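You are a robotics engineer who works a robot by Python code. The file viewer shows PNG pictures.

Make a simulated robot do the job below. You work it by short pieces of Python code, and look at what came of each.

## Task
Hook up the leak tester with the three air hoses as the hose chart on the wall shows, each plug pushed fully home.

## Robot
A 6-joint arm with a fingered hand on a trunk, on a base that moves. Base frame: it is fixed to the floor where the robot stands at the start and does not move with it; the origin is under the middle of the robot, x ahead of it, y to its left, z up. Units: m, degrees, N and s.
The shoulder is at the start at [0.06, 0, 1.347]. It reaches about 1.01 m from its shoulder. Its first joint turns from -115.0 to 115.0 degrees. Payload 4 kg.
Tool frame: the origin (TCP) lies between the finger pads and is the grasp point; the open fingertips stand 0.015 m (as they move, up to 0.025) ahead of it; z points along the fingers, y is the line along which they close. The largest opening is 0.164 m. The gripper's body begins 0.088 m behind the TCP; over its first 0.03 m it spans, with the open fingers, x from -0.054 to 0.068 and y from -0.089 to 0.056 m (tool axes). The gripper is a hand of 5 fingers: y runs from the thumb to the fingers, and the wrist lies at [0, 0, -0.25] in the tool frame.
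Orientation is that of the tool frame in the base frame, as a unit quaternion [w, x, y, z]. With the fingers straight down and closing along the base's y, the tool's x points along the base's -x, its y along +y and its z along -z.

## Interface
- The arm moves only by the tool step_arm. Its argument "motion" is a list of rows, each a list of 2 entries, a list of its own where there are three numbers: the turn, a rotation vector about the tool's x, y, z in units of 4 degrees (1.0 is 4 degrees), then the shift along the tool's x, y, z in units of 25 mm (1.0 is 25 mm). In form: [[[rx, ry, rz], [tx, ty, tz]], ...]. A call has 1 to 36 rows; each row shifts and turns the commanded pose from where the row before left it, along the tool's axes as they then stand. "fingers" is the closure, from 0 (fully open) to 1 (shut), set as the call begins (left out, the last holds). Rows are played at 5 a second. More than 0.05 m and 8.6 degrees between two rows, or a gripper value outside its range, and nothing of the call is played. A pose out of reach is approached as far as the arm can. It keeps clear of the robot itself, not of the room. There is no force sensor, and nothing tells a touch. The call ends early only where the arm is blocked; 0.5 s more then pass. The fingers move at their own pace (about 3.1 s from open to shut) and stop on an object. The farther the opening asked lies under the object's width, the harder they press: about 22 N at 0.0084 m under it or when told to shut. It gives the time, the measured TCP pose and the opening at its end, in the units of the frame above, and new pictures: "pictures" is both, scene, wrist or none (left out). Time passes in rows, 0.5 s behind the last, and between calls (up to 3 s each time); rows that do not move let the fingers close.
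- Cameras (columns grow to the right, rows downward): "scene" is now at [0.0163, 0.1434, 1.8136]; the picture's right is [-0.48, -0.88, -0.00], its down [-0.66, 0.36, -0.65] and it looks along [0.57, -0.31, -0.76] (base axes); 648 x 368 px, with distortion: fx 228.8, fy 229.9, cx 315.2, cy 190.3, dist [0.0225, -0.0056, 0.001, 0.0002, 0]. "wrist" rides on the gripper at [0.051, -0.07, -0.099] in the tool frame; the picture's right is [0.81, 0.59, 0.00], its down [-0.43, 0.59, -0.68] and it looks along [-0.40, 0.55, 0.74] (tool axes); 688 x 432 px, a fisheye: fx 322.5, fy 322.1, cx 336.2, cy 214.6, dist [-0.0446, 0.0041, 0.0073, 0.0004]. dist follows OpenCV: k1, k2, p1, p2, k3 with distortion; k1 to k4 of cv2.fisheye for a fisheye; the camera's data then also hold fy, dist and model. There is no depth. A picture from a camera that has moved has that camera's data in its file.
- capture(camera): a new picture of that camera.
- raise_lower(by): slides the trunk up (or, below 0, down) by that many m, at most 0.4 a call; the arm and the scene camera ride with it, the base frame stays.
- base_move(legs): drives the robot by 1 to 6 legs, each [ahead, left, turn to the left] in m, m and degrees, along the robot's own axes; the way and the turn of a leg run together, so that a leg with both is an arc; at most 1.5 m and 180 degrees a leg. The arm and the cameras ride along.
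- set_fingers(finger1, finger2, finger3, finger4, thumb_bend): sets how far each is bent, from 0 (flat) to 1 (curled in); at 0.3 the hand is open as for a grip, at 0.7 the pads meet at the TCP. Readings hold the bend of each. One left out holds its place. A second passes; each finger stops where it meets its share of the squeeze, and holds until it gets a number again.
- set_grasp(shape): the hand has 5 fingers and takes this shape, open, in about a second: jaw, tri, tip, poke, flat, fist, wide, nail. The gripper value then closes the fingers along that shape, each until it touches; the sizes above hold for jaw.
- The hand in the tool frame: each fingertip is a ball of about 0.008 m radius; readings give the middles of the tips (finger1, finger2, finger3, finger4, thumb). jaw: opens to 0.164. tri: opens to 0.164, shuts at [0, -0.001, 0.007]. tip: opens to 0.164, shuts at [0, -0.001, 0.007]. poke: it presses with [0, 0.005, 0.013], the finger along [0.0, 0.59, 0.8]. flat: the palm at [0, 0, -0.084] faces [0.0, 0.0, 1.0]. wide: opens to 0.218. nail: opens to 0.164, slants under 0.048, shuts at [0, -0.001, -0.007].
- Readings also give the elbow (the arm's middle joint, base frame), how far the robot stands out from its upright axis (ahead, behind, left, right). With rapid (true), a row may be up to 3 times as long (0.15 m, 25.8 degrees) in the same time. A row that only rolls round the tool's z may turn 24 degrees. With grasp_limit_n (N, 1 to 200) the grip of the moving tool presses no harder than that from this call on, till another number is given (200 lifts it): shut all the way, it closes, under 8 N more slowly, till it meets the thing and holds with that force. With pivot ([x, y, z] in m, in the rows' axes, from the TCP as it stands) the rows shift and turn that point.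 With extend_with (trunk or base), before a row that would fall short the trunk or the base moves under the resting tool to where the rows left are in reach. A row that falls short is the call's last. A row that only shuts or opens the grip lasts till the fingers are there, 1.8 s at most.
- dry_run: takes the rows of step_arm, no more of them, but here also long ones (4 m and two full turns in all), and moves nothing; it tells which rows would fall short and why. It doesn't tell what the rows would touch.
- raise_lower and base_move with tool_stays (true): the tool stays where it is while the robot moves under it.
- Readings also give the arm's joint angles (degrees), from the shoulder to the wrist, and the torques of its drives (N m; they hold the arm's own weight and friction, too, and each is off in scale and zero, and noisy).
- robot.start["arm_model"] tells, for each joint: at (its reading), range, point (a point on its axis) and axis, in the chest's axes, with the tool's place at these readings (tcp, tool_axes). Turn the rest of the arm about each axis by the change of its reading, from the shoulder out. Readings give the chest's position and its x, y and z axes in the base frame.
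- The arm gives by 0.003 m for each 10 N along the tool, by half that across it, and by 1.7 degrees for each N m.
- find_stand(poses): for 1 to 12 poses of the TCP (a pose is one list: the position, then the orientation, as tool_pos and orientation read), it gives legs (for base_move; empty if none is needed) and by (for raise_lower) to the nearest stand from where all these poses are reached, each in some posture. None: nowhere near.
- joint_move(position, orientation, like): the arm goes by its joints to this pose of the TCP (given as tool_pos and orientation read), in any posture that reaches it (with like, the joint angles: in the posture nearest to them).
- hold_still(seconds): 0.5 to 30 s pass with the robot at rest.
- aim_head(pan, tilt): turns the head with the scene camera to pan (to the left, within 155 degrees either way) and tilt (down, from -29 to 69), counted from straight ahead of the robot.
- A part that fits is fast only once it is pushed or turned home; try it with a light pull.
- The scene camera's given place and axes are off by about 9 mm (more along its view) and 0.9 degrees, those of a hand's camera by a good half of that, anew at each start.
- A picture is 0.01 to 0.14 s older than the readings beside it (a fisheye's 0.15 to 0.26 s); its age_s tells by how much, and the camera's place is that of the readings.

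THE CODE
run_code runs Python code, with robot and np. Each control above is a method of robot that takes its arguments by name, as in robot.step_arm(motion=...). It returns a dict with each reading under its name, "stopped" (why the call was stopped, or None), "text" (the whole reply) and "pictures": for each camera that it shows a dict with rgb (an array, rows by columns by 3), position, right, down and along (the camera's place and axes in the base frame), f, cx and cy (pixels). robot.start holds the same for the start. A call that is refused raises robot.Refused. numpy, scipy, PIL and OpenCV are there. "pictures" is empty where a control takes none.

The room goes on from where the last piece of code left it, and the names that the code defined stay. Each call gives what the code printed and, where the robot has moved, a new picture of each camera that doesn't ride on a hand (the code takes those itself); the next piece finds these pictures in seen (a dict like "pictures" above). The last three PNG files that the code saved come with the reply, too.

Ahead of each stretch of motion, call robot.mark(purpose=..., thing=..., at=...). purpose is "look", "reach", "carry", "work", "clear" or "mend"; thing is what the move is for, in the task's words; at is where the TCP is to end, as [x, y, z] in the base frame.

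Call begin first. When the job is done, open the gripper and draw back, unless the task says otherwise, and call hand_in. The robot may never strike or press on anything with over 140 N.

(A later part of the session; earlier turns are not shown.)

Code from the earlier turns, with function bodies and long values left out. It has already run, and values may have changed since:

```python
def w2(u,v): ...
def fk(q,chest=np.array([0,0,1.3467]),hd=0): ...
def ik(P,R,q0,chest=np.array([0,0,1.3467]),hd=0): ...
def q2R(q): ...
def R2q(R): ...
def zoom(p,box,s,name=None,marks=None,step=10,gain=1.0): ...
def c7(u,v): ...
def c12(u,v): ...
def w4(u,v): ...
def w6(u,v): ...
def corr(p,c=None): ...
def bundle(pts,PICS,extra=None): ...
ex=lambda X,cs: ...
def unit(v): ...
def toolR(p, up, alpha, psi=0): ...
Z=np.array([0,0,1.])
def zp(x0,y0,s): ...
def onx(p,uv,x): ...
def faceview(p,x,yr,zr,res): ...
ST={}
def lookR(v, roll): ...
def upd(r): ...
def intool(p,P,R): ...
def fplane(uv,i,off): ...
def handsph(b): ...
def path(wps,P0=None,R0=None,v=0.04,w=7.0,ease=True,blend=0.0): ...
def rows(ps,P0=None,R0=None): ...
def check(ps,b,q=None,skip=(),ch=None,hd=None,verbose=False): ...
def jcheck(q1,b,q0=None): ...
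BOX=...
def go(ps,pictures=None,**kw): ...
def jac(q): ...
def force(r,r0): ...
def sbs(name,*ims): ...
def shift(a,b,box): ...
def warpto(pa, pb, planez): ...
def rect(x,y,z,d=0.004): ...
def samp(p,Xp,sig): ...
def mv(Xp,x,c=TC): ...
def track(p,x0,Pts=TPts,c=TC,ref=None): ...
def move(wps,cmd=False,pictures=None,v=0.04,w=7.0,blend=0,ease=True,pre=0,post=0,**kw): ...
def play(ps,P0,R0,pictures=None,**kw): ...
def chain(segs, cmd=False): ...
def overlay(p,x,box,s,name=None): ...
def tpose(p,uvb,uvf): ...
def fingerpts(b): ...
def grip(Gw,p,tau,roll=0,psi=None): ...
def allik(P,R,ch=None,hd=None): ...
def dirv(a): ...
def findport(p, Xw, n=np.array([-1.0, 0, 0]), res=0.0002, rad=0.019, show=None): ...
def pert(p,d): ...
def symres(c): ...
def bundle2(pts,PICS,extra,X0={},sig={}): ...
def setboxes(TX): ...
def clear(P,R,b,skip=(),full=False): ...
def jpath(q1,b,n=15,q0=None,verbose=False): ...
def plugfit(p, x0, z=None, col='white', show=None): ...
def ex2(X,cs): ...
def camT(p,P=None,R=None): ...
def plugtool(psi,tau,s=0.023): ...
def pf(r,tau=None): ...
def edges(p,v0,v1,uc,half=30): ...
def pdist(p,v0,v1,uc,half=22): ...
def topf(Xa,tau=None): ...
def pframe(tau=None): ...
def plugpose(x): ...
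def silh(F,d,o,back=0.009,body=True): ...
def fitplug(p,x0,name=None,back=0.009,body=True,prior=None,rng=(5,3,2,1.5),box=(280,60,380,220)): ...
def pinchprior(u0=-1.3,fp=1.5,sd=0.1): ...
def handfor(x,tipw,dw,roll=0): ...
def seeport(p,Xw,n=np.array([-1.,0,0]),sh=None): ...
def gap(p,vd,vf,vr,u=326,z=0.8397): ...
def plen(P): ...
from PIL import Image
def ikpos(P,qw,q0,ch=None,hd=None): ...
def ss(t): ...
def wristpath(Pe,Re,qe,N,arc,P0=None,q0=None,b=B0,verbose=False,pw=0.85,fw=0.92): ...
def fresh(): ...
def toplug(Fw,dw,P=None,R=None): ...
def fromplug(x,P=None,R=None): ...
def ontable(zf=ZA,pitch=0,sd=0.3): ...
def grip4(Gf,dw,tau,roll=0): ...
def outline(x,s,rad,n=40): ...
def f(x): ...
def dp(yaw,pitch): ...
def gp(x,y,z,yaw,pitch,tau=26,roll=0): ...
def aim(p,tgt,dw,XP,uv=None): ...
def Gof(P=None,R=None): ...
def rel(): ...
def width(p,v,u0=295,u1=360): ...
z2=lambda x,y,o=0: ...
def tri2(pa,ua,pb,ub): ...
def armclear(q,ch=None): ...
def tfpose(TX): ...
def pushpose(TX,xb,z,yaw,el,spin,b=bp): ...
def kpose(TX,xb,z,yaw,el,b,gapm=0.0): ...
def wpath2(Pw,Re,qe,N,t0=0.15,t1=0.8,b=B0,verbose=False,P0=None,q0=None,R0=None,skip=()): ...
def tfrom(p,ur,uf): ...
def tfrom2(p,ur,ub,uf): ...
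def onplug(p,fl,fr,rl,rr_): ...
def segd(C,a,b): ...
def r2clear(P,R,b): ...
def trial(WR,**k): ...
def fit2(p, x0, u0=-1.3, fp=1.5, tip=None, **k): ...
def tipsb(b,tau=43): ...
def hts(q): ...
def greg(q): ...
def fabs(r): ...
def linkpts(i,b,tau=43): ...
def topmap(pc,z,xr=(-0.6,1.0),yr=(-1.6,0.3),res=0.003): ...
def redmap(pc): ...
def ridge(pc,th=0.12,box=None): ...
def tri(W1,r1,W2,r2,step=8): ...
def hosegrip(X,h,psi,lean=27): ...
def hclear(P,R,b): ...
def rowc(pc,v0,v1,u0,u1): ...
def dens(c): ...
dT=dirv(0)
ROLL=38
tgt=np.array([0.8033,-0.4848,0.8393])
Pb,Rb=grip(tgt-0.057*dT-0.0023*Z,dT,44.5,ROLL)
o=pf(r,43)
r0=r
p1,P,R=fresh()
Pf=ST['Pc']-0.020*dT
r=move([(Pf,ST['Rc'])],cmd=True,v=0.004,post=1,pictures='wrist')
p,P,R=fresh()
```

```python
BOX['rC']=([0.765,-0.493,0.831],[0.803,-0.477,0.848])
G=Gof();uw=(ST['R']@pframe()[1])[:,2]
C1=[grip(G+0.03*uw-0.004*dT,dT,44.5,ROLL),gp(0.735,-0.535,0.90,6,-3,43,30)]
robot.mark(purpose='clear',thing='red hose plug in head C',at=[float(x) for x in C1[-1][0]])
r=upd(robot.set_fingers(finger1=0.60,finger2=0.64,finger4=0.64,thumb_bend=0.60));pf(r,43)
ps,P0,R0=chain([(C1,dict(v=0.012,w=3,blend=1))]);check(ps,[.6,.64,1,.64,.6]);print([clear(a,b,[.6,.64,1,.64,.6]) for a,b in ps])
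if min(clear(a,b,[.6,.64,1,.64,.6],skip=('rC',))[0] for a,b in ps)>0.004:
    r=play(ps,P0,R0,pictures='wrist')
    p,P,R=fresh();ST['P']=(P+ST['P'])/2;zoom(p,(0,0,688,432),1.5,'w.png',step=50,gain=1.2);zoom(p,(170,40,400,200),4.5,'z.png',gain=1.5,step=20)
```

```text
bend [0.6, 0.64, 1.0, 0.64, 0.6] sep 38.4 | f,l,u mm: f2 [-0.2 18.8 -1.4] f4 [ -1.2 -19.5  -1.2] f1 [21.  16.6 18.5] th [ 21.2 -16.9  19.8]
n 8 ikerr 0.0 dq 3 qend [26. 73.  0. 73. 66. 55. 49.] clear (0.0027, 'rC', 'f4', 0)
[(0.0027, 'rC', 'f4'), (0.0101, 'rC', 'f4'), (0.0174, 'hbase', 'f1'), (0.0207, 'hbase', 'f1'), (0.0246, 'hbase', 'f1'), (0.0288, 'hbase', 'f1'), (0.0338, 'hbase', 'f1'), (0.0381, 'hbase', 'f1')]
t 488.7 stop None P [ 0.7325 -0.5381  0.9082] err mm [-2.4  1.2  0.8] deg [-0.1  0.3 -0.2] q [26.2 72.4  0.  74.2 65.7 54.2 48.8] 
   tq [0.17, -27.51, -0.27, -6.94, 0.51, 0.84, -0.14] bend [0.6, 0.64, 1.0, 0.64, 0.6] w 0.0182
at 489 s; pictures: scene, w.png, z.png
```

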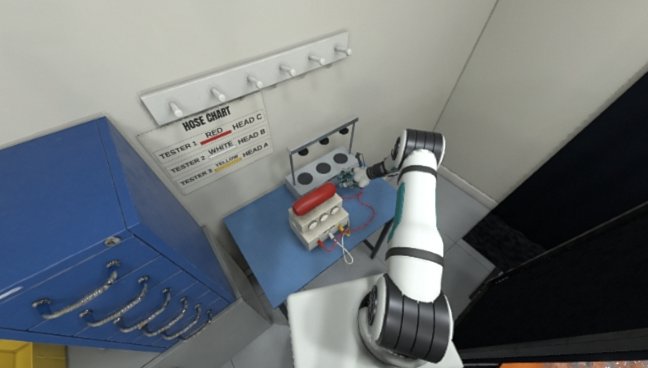

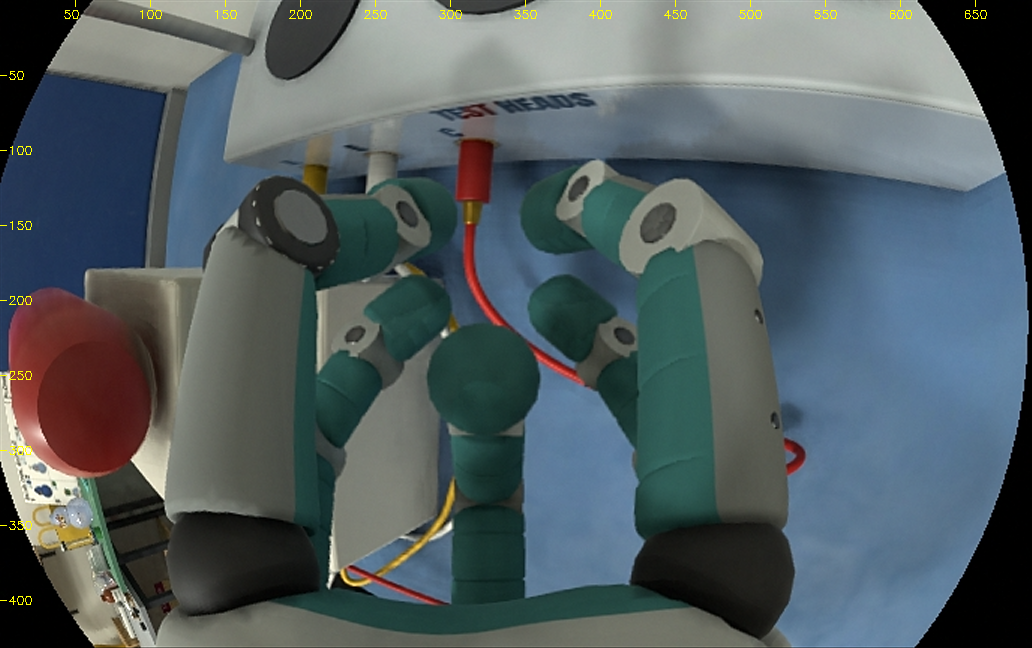

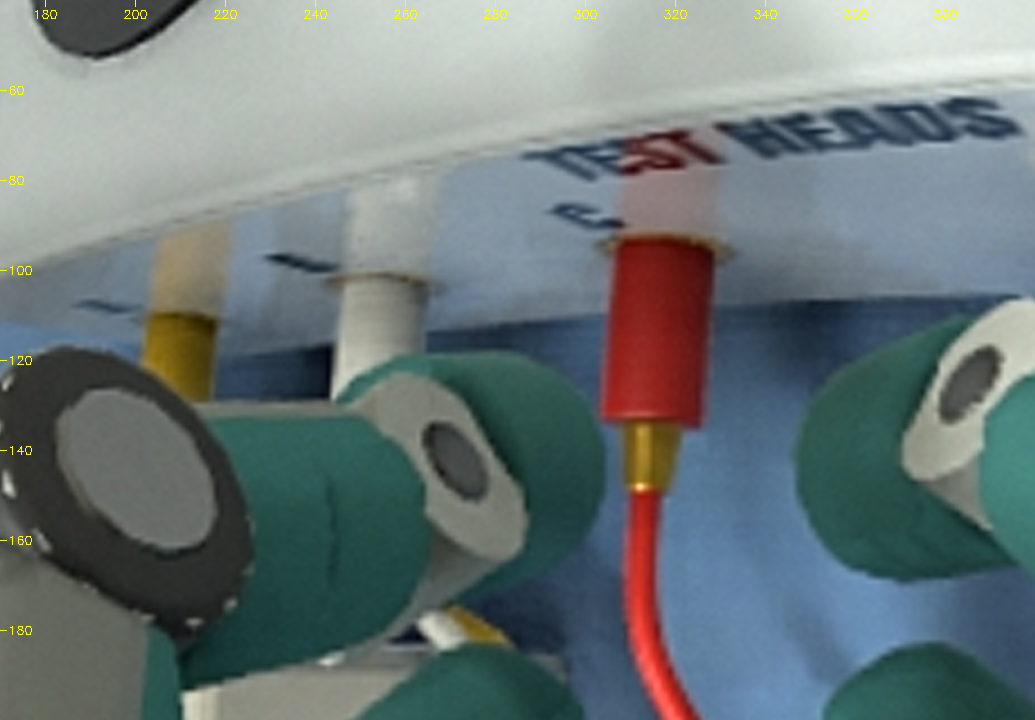

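```python
F1=[gp(0.66,-0.57,0.96,12,-5,43,18)]
F2=[gp(0.55,-0.53,0.985,16,-6,43,8),gp(0.485,-0.40,0.965,15,-8,43,0)]
ps,P0,R0=chain([(F1+F2,dict(v=0.025,w=5,blend=2))],cmd=True)
k=next(i for i,(a,b) in enumerate(ps) if Gof(a,b)[0]<0.66)+1
q1=check(ps[:k],[.6,.64,1,.64,.6]);check(ps[k:],[.3]*5,q=q1);t=robot.dry_run(motion=rows(ps,P0,R0))['text'];print(t[:80],k)
if t.startswith('every') and min(clear(a,b,[.3]*5)[0] for a,b in ps[k:])>0.015:
    robot.mark(purpose='clear',thing='leak tester and hoses',at=[float(x) for x in F2[-1][0]])
    r=play(ps[:k],P0,R0)
    r=play(ps[k:],*ps[k-1],pictures='wrist',fingers=0.0)
    p,P,R=fresh();ST['P']=(P+ST['P'])/2;zoom(p,(0,0,688,432),1.5,'w.png',step=50,gain=1.1);zoom(p,(190,20,430,200),4.5,'z.png',gain=1.3,step=20)
    s=robot.capture(camera='scene')['pictures']['scene'];zoom(s,(130,90,420,300),3.7,'s.png',step=20);print(track(s,[-8,27,0]))
```

```text
n 5 ikerr 0.0 dq 4 qend [32. 58.  0. 90. 59. 50. 35.] clear (0.0536, 'hbase', 'f1', 0)
n 11 ikerr 0.0 dq 8 qend [ 37.  37.   0. 141. 100.  35. -33.] clear (0.0413, 'tup', 'f4', 0)
every row is in reach
fingertips at the last pose, as now bent (base frame): [[0 5
t 490.2 stop None P [ 0.6504 -0.5642  0.9683] err mm [-0.4  0.9  0.7] deg [-0.   0.2 -0.1] q [32.  57.4  0.  90.7 59.1 49.4 34.9] 
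   tq [-0.22, -24.98, -0.26, -6.64, 0.43, 0.75, -0.17] bend [0.6, 0.64, 1.0, 0.64, 0.6] w 0.0182
t 492.9 stop None P [ 0.4836 -0.3994  0.9723] err mm [-1.7  0.5 -1.2] deg [-0.2  0.1 -0.4] q [ 36.4  37.4   0.  140.9 101.3  34.5 -33.2] 
   tq [-0.14, -16.1, -0.14, -1.98, -0.02, 0.73, -0.14] bend [0.0, 0.3, 0.3, 0.0, 0.3] w 0.1639
[-8.4 28.7 -0.1]
at 493 s; pictures: scene, w.png, z.png, s.png
```

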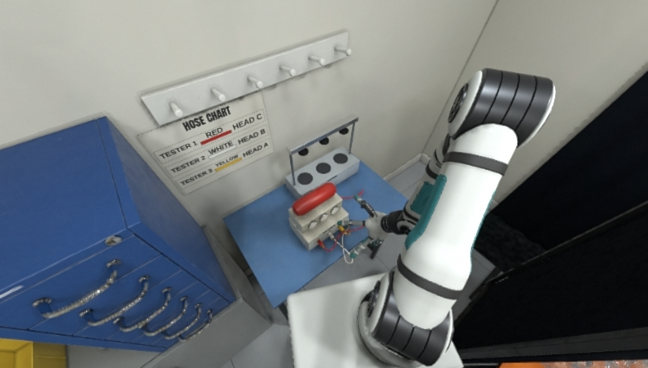

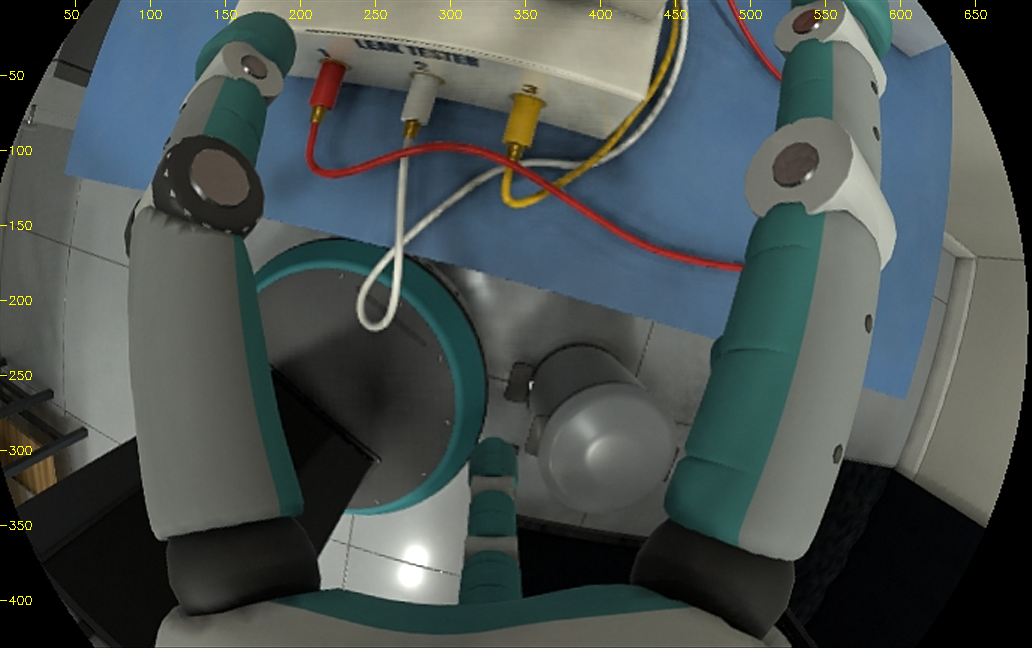

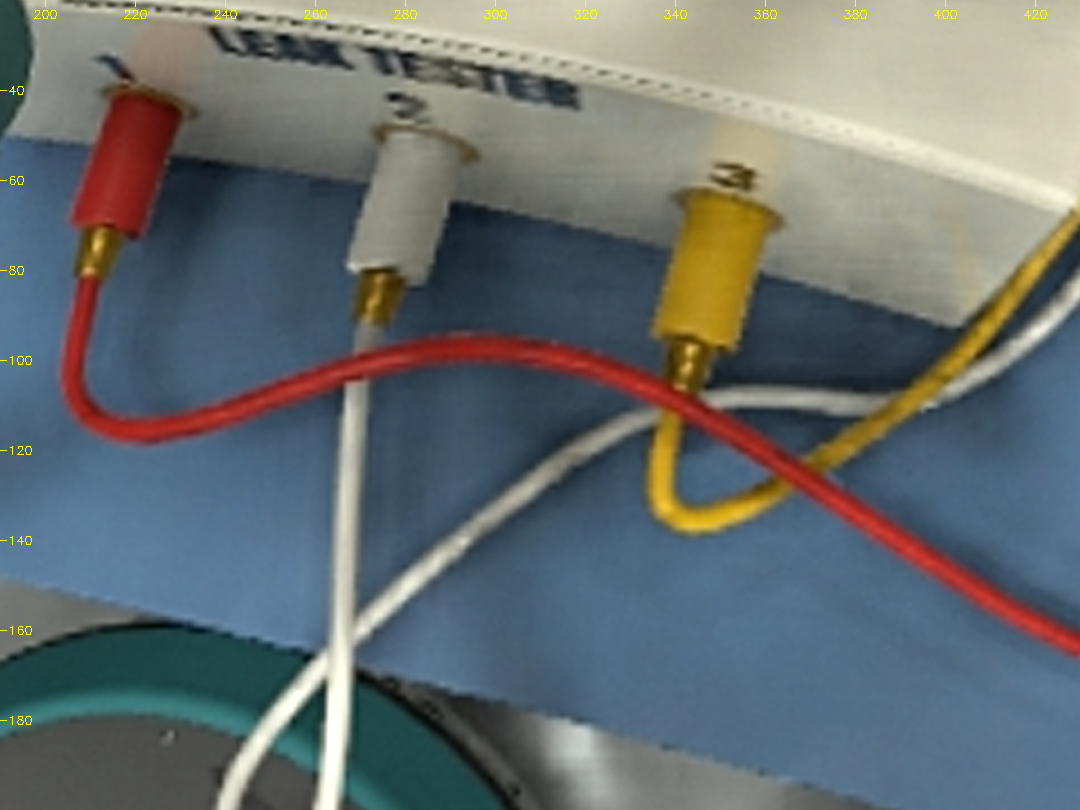

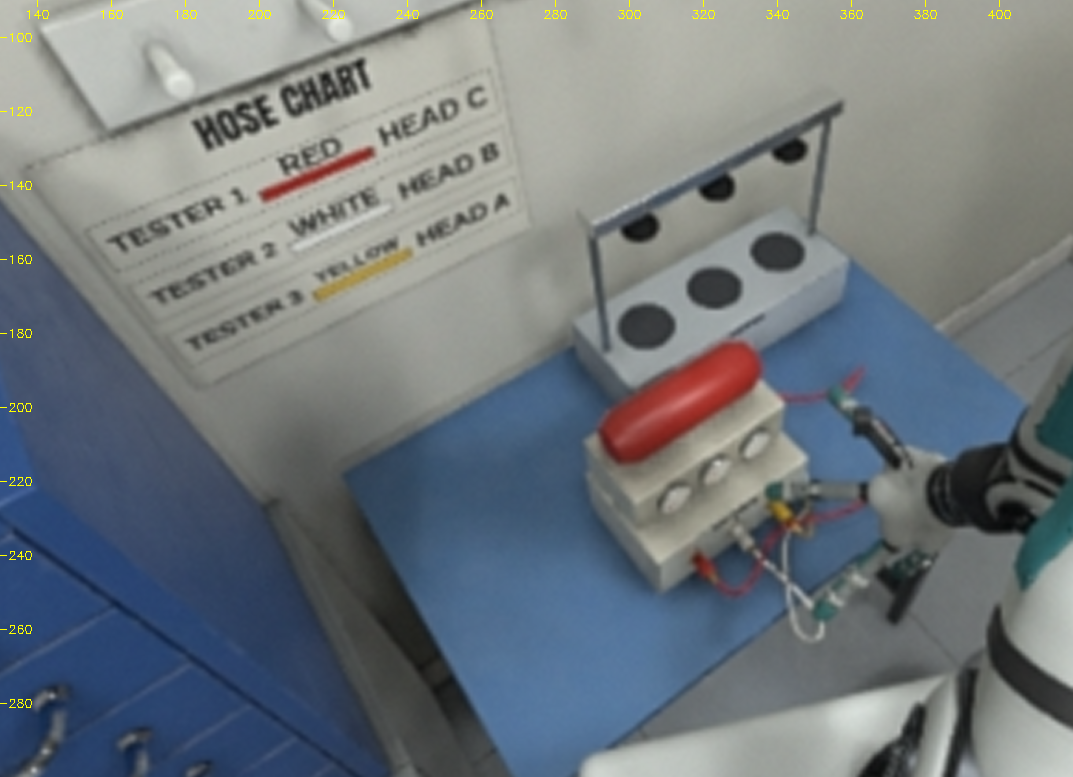

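```python
print(clear(ST['P'],ST['R'],[0,.3,.3,0,.3]),(np.array(r['fingertips'])@ST['R'].T+ST['P']).round(3))
Wp=[robot.capture(camera='wrist')['pictures']['wrist'] for _ in range(8)];pa=dict(Wp[0]);pa['rgb']=np.mean([np.asarray(x['rgb'],float) for x in Wp],0)
Image.fromarray(np.hstack([zoom(pa,b,9,None,gain=1.3) for b in[(200,28,242,85),(262,38,304,95),(328,50,370,107)]])).save('z.png')
```

```text
(0.0782, 'tank', 'f1') [[ 0.569 -0.447  1.035]
 [ 0.486 -0.487  0.952]
 [ 0.415 -0.417  0.915]
 [ 0.421 -0.301  0.959]
 [ 0.531 -0.332  1.008]]
at 493 s; pictures: z.png
```

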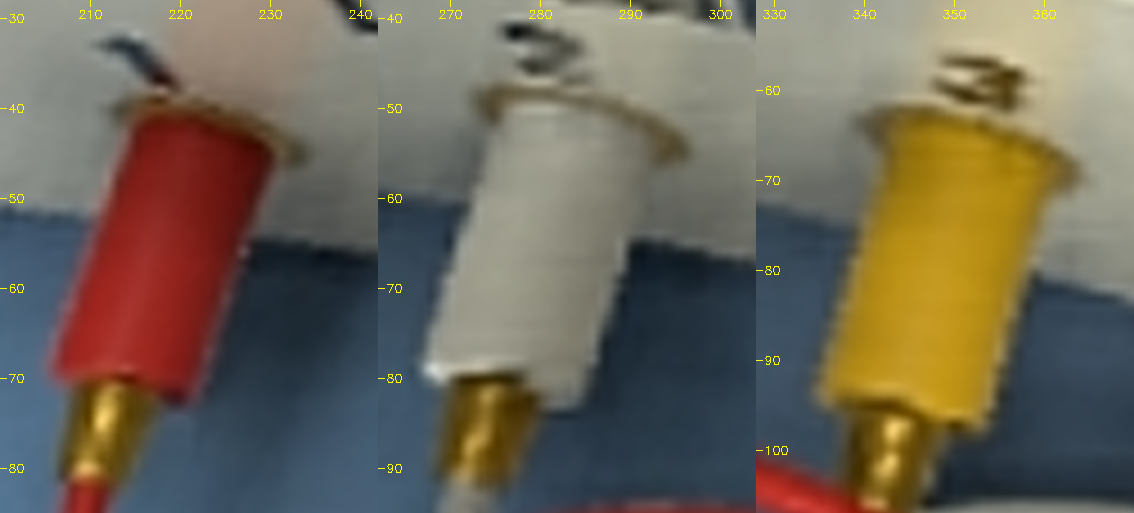

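Request:
hand_in()

```text
Handed in.
```

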